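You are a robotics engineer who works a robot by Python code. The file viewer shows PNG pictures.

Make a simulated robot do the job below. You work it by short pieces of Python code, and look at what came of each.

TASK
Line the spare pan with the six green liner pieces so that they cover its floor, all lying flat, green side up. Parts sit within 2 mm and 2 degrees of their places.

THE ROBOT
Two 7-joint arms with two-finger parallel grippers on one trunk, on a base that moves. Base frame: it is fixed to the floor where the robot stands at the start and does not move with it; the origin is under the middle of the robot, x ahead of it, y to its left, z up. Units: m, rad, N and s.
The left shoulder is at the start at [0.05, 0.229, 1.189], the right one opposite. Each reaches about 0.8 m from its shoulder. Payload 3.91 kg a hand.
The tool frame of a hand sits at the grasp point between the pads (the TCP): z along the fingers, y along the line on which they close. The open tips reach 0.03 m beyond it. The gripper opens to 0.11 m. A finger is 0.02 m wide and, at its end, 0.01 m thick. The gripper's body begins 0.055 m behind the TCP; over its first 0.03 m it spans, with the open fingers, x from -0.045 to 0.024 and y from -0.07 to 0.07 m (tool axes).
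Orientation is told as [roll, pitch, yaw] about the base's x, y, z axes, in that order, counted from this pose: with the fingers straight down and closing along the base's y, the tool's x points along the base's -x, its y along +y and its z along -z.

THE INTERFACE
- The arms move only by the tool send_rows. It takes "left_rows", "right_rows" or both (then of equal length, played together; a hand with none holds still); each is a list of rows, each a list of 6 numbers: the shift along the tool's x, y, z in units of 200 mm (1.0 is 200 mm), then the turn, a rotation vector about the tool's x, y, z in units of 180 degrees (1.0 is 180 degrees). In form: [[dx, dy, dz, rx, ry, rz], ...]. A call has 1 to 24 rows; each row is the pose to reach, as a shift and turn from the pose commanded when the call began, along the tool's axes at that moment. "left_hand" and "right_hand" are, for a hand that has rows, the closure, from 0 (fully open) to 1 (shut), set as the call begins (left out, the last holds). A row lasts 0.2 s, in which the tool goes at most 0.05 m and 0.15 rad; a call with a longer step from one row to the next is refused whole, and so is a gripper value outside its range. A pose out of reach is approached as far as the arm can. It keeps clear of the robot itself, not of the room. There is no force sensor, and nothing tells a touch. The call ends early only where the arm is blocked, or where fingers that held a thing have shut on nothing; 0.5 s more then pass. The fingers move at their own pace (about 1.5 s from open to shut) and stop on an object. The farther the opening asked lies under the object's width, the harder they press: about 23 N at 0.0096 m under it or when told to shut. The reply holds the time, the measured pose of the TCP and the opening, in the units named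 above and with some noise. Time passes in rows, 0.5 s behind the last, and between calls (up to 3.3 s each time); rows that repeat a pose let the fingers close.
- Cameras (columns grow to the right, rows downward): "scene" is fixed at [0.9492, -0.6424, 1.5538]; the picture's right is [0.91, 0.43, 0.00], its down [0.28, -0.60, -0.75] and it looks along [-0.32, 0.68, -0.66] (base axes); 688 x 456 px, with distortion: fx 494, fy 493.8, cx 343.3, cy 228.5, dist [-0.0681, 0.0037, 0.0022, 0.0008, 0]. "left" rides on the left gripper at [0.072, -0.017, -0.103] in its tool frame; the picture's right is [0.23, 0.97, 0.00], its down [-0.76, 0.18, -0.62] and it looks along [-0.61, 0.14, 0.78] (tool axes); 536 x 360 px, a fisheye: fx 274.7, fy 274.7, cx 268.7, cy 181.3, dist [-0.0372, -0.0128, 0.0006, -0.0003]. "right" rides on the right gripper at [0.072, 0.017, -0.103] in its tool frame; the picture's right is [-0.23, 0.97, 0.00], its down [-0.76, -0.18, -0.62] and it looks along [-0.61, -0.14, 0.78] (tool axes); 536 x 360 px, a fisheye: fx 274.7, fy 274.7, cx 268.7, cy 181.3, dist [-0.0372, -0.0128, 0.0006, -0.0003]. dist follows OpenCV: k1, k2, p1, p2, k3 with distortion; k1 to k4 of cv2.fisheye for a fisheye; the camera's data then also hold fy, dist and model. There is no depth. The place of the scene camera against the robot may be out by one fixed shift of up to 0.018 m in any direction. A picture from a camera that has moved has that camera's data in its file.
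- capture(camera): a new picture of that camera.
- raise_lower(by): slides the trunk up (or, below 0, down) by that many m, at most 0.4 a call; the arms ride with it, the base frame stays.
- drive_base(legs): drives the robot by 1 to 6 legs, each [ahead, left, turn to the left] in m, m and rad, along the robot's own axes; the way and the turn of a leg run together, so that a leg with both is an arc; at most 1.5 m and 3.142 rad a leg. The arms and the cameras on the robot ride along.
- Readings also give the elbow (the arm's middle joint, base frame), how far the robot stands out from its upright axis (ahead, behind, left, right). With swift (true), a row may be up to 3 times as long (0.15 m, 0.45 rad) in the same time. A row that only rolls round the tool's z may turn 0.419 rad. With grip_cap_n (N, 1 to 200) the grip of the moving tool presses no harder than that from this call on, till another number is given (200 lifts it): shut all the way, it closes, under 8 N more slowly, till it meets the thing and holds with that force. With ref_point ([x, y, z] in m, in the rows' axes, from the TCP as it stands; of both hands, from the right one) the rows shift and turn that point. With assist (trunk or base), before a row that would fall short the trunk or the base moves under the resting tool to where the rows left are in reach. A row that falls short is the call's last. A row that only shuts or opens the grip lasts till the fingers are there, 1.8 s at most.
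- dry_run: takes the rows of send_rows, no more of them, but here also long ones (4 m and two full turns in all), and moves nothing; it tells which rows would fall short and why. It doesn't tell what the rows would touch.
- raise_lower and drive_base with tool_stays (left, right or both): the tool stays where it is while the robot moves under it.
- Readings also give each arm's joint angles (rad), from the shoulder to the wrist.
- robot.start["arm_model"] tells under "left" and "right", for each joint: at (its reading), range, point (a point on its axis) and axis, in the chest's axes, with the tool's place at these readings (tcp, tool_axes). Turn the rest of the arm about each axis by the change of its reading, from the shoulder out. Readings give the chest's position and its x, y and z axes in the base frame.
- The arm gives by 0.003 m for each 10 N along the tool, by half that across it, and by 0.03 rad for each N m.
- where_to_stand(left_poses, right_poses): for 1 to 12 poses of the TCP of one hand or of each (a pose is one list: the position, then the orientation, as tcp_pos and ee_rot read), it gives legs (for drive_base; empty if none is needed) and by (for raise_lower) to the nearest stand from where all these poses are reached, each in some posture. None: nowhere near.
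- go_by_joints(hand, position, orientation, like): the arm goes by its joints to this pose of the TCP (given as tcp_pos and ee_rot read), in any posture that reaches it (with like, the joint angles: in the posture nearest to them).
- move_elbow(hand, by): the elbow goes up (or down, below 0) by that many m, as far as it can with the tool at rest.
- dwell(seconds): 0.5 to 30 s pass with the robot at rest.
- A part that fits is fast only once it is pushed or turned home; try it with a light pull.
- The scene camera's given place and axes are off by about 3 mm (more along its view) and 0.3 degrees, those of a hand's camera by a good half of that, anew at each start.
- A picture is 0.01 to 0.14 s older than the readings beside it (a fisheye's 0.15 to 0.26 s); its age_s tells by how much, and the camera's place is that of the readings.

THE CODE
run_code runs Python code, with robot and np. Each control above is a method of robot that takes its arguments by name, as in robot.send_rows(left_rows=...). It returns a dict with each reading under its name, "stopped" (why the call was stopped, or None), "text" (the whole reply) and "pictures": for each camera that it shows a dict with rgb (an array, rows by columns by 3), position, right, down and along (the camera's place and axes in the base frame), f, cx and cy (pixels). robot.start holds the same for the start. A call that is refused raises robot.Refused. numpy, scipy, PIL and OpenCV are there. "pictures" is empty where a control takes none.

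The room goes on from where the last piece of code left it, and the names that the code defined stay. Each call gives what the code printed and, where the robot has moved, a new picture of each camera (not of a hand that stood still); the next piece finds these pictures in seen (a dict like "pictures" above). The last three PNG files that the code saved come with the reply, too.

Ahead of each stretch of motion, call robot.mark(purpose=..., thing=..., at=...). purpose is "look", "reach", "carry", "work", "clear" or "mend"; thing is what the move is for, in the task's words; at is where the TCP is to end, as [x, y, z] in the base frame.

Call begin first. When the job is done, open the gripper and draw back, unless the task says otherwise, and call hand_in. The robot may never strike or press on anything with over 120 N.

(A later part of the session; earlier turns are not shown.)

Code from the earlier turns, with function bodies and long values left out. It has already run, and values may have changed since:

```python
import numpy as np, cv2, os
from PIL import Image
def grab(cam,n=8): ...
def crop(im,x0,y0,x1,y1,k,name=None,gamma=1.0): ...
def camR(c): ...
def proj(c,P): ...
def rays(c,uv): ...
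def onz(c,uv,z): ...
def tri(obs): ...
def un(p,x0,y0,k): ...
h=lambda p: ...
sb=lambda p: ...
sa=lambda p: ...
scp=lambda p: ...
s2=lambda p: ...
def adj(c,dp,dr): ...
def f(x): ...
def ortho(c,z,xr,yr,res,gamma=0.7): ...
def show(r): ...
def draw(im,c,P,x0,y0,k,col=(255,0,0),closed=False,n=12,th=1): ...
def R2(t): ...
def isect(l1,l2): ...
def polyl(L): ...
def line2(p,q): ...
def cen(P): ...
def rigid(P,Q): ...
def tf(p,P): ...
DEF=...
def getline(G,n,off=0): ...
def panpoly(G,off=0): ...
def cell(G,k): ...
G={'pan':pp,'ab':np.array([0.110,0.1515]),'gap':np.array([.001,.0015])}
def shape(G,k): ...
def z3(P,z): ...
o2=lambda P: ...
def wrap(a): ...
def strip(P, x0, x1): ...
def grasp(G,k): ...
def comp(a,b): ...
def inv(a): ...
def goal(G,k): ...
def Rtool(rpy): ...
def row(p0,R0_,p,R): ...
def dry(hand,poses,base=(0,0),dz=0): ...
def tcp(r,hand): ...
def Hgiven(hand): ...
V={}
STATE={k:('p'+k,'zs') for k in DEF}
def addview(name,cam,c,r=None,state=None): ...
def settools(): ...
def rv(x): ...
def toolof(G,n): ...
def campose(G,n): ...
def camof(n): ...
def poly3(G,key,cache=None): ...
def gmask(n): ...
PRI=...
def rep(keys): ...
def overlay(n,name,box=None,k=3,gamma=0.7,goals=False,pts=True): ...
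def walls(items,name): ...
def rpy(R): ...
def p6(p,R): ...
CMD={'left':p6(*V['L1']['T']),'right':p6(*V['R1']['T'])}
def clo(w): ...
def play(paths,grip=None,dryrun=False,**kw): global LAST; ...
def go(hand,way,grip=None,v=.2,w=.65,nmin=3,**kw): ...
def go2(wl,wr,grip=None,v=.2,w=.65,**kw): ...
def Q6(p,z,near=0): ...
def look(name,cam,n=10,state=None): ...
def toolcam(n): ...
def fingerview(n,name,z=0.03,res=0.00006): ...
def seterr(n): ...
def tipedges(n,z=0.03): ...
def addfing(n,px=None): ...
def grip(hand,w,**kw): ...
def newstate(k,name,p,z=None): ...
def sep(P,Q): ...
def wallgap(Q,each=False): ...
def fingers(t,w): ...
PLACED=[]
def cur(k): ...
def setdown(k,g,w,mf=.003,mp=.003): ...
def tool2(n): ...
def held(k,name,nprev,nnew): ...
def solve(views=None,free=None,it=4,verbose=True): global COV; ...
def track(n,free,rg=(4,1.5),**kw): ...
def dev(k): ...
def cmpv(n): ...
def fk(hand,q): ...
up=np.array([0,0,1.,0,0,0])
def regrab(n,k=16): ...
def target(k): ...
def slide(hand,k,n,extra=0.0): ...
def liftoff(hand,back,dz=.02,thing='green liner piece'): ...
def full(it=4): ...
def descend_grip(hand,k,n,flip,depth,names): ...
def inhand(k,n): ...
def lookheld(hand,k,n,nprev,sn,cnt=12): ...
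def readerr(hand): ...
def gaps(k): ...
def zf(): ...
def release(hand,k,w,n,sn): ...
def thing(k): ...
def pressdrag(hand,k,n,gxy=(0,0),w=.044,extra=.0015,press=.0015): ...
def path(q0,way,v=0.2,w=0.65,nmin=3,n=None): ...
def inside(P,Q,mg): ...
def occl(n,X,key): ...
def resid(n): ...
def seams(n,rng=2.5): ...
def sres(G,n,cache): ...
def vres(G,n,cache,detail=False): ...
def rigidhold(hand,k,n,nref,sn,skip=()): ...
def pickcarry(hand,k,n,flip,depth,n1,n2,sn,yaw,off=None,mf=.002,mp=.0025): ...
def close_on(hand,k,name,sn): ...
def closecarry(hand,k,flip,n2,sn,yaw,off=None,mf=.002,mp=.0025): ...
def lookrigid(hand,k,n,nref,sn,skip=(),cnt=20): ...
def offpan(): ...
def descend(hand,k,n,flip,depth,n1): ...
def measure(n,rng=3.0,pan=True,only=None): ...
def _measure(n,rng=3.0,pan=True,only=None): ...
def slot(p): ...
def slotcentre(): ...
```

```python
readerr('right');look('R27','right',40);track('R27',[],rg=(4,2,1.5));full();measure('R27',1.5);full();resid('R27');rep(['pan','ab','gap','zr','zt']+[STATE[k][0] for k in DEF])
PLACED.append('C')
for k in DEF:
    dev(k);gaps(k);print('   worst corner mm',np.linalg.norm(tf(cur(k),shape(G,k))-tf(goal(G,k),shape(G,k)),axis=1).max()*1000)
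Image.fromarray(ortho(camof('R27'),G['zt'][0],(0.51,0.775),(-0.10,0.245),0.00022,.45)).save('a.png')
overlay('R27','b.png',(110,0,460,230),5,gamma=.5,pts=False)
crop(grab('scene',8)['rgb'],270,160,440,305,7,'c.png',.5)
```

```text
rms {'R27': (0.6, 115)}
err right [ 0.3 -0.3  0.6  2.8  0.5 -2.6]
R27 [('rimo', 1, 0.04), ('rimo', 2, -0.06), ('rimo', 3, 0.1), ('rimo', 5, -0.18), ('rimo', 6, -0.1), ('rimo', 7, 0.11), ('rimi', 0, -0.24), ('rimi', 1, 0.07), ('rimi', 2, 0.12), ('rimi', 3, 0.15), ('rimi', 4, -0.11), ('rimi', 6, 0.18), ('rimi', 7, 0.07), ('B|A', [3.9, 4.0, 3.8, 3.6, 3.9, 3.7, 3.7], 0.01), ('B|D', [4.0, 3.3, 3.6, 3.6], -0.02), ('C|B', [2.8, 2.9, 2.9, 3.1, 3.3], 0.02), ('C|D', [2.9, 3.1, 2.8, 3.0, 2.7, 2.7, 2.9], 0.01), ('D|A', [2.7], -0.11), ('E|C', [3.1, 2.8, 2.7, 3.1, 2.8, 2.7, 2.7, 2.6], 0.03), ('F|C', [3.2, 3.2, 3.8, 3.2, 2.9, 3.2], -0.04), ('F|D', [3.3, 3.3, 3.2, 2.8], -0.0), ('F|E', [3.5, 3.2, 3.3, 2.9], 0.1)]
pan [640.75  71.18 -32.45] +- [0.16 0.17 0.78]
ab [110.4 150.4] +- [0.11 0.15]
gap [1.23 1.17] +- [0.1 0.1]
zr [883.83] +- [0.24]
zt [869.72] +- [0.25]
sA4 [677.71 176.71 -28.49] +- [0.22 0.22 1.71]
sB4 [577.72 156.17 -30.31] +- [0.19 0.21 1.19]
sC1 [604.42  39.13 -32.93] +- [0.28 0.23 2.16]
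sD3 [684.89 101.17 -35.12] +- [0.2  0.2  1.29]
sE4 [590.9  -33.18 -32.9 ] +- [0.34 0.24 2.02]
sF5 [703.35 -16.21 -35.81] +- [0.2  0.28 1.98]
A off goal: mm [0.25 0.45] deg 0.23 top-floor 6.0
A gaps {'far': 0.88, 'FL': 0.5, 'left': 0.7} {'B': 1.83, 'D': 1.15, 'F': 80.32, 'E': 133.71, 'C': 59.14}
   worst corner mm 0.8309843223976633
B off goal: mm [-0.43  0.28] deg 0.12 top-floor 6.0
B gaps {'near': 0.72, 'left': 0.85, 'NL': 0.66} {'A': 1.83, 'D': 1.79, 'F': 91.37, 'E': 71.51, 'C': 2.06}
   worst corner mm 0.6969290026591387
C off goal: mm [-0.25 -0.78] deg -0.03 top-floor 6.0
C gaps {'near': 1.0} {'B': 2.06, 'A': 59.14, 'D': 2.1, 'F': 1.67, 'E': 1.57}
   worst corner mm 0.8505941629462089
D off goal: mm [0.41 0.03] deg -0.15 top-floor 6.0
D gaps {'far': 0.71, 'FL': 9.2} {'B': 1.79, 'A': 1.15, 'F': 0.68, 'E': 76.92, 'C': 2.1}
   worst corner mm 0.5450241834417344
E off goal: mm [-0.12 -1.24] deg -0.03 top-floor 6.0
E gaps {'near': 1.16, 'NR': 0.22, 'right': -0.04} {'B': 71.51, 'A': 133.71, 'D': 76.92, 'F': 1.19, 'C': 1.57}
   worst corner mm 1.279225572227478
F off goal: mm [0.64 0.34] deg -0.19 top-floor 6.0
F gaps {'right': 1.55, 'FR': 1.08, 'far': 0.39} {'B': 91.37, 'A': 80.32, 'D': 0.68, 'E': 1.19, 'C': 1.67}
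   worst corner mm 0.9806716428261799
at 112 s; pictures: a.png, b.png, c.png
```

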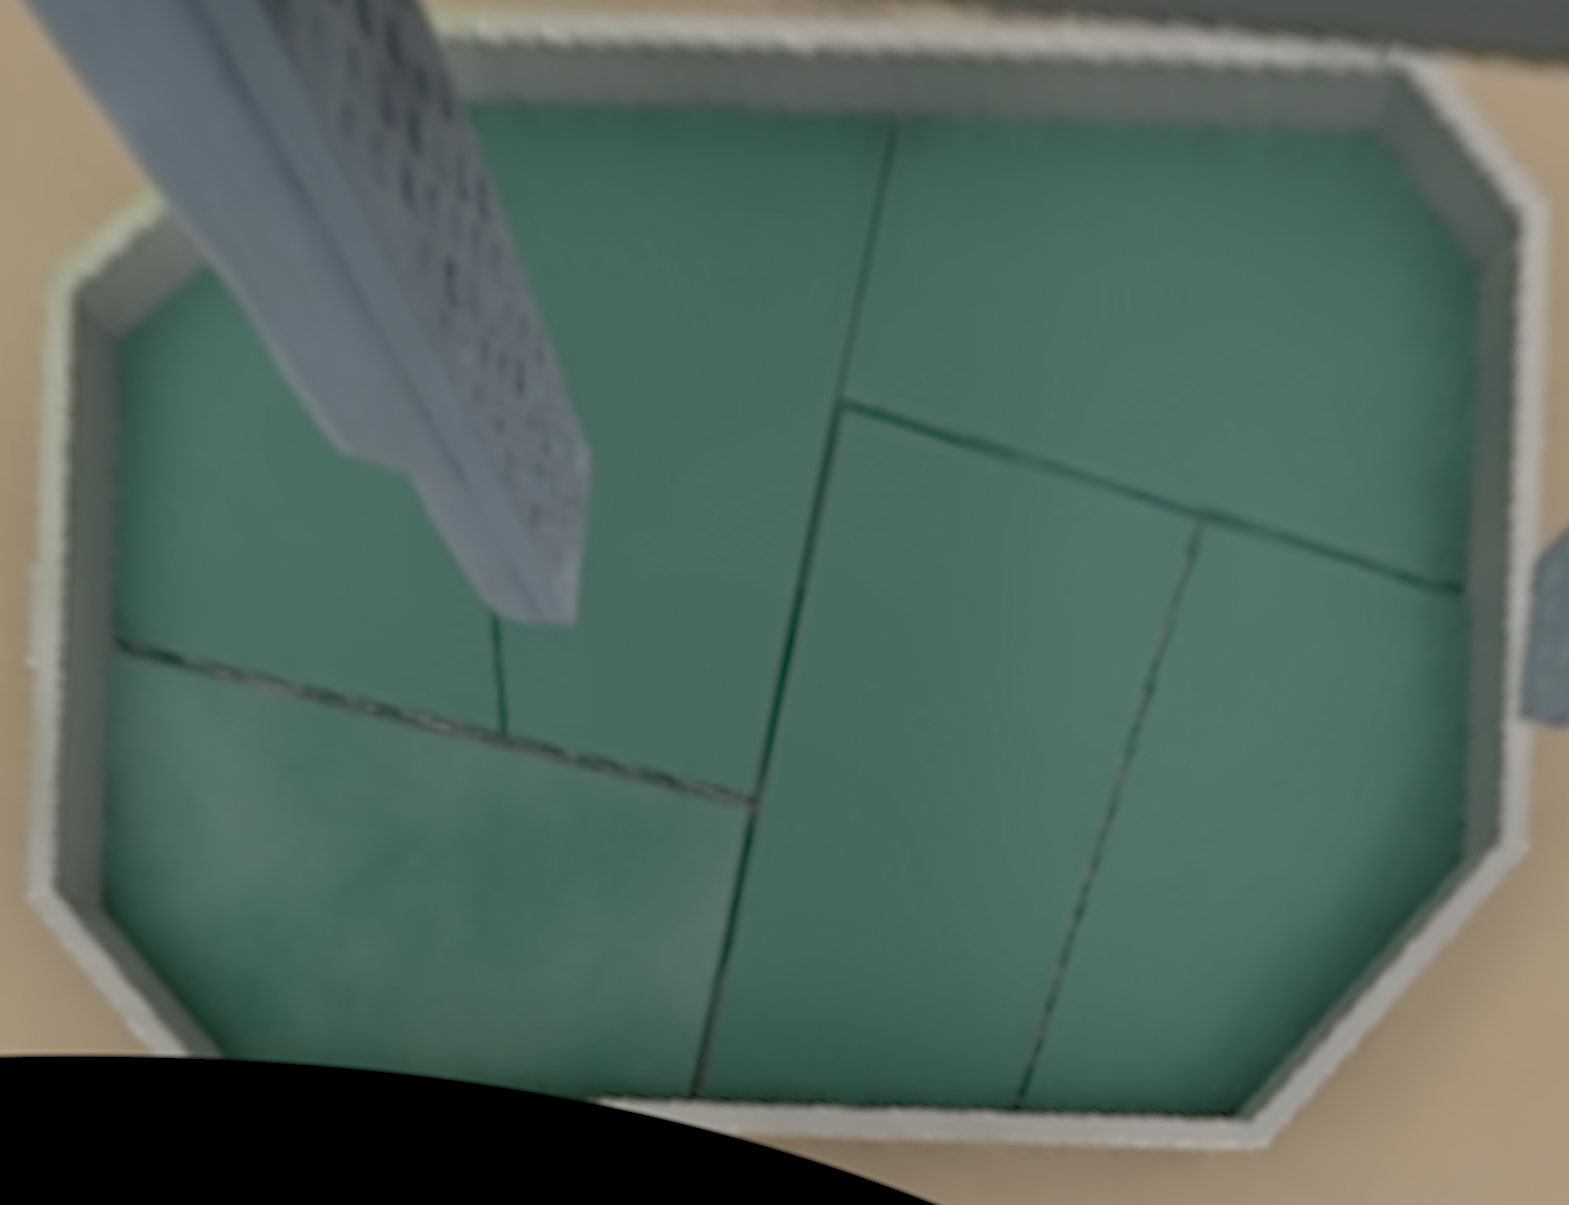

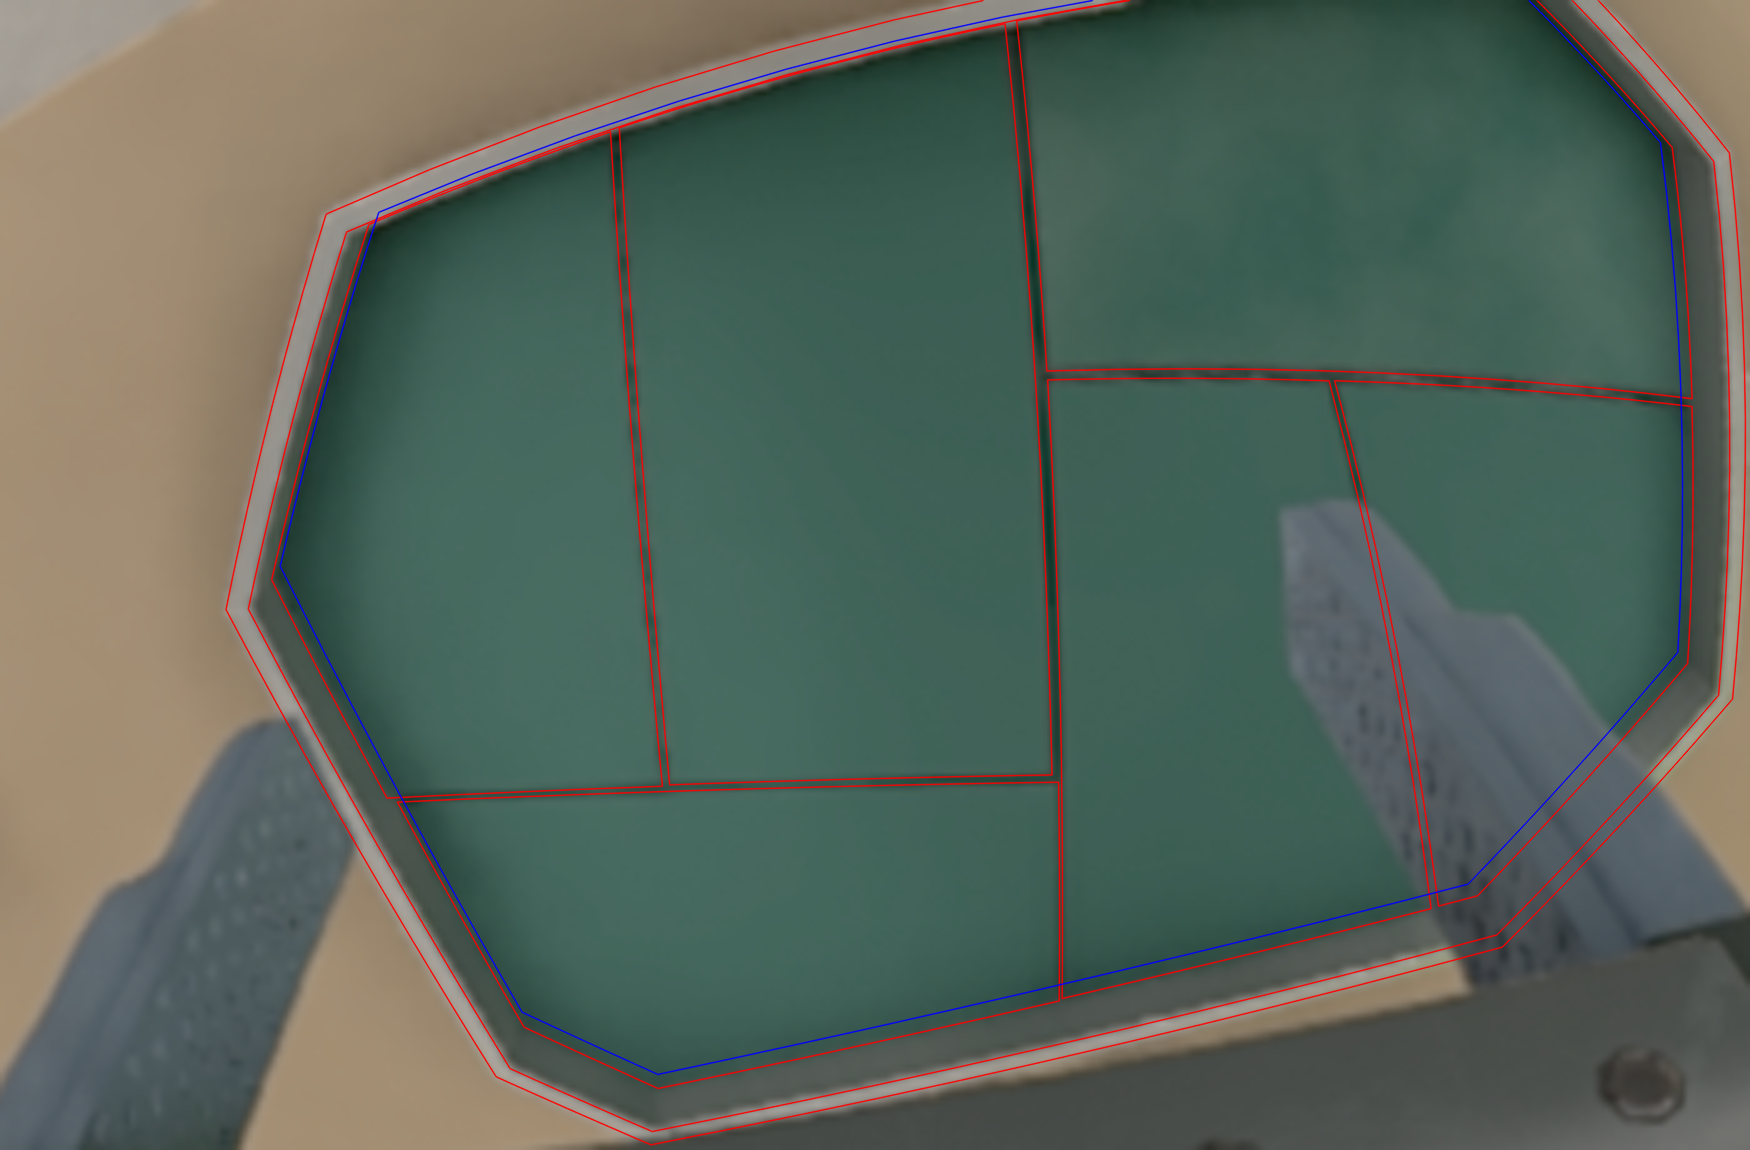

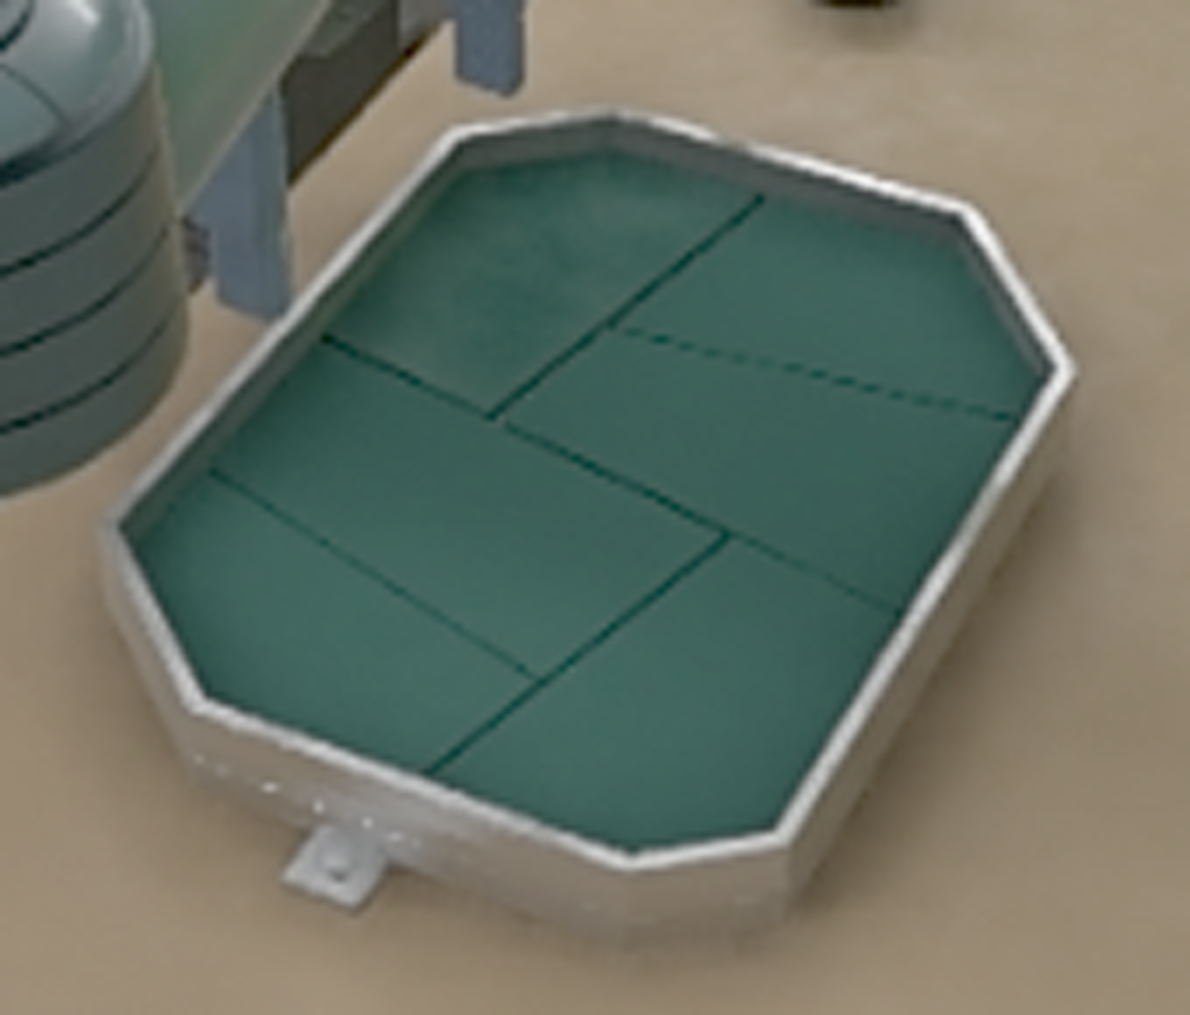

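Request:
hand_in()

```text
Handed in.
```

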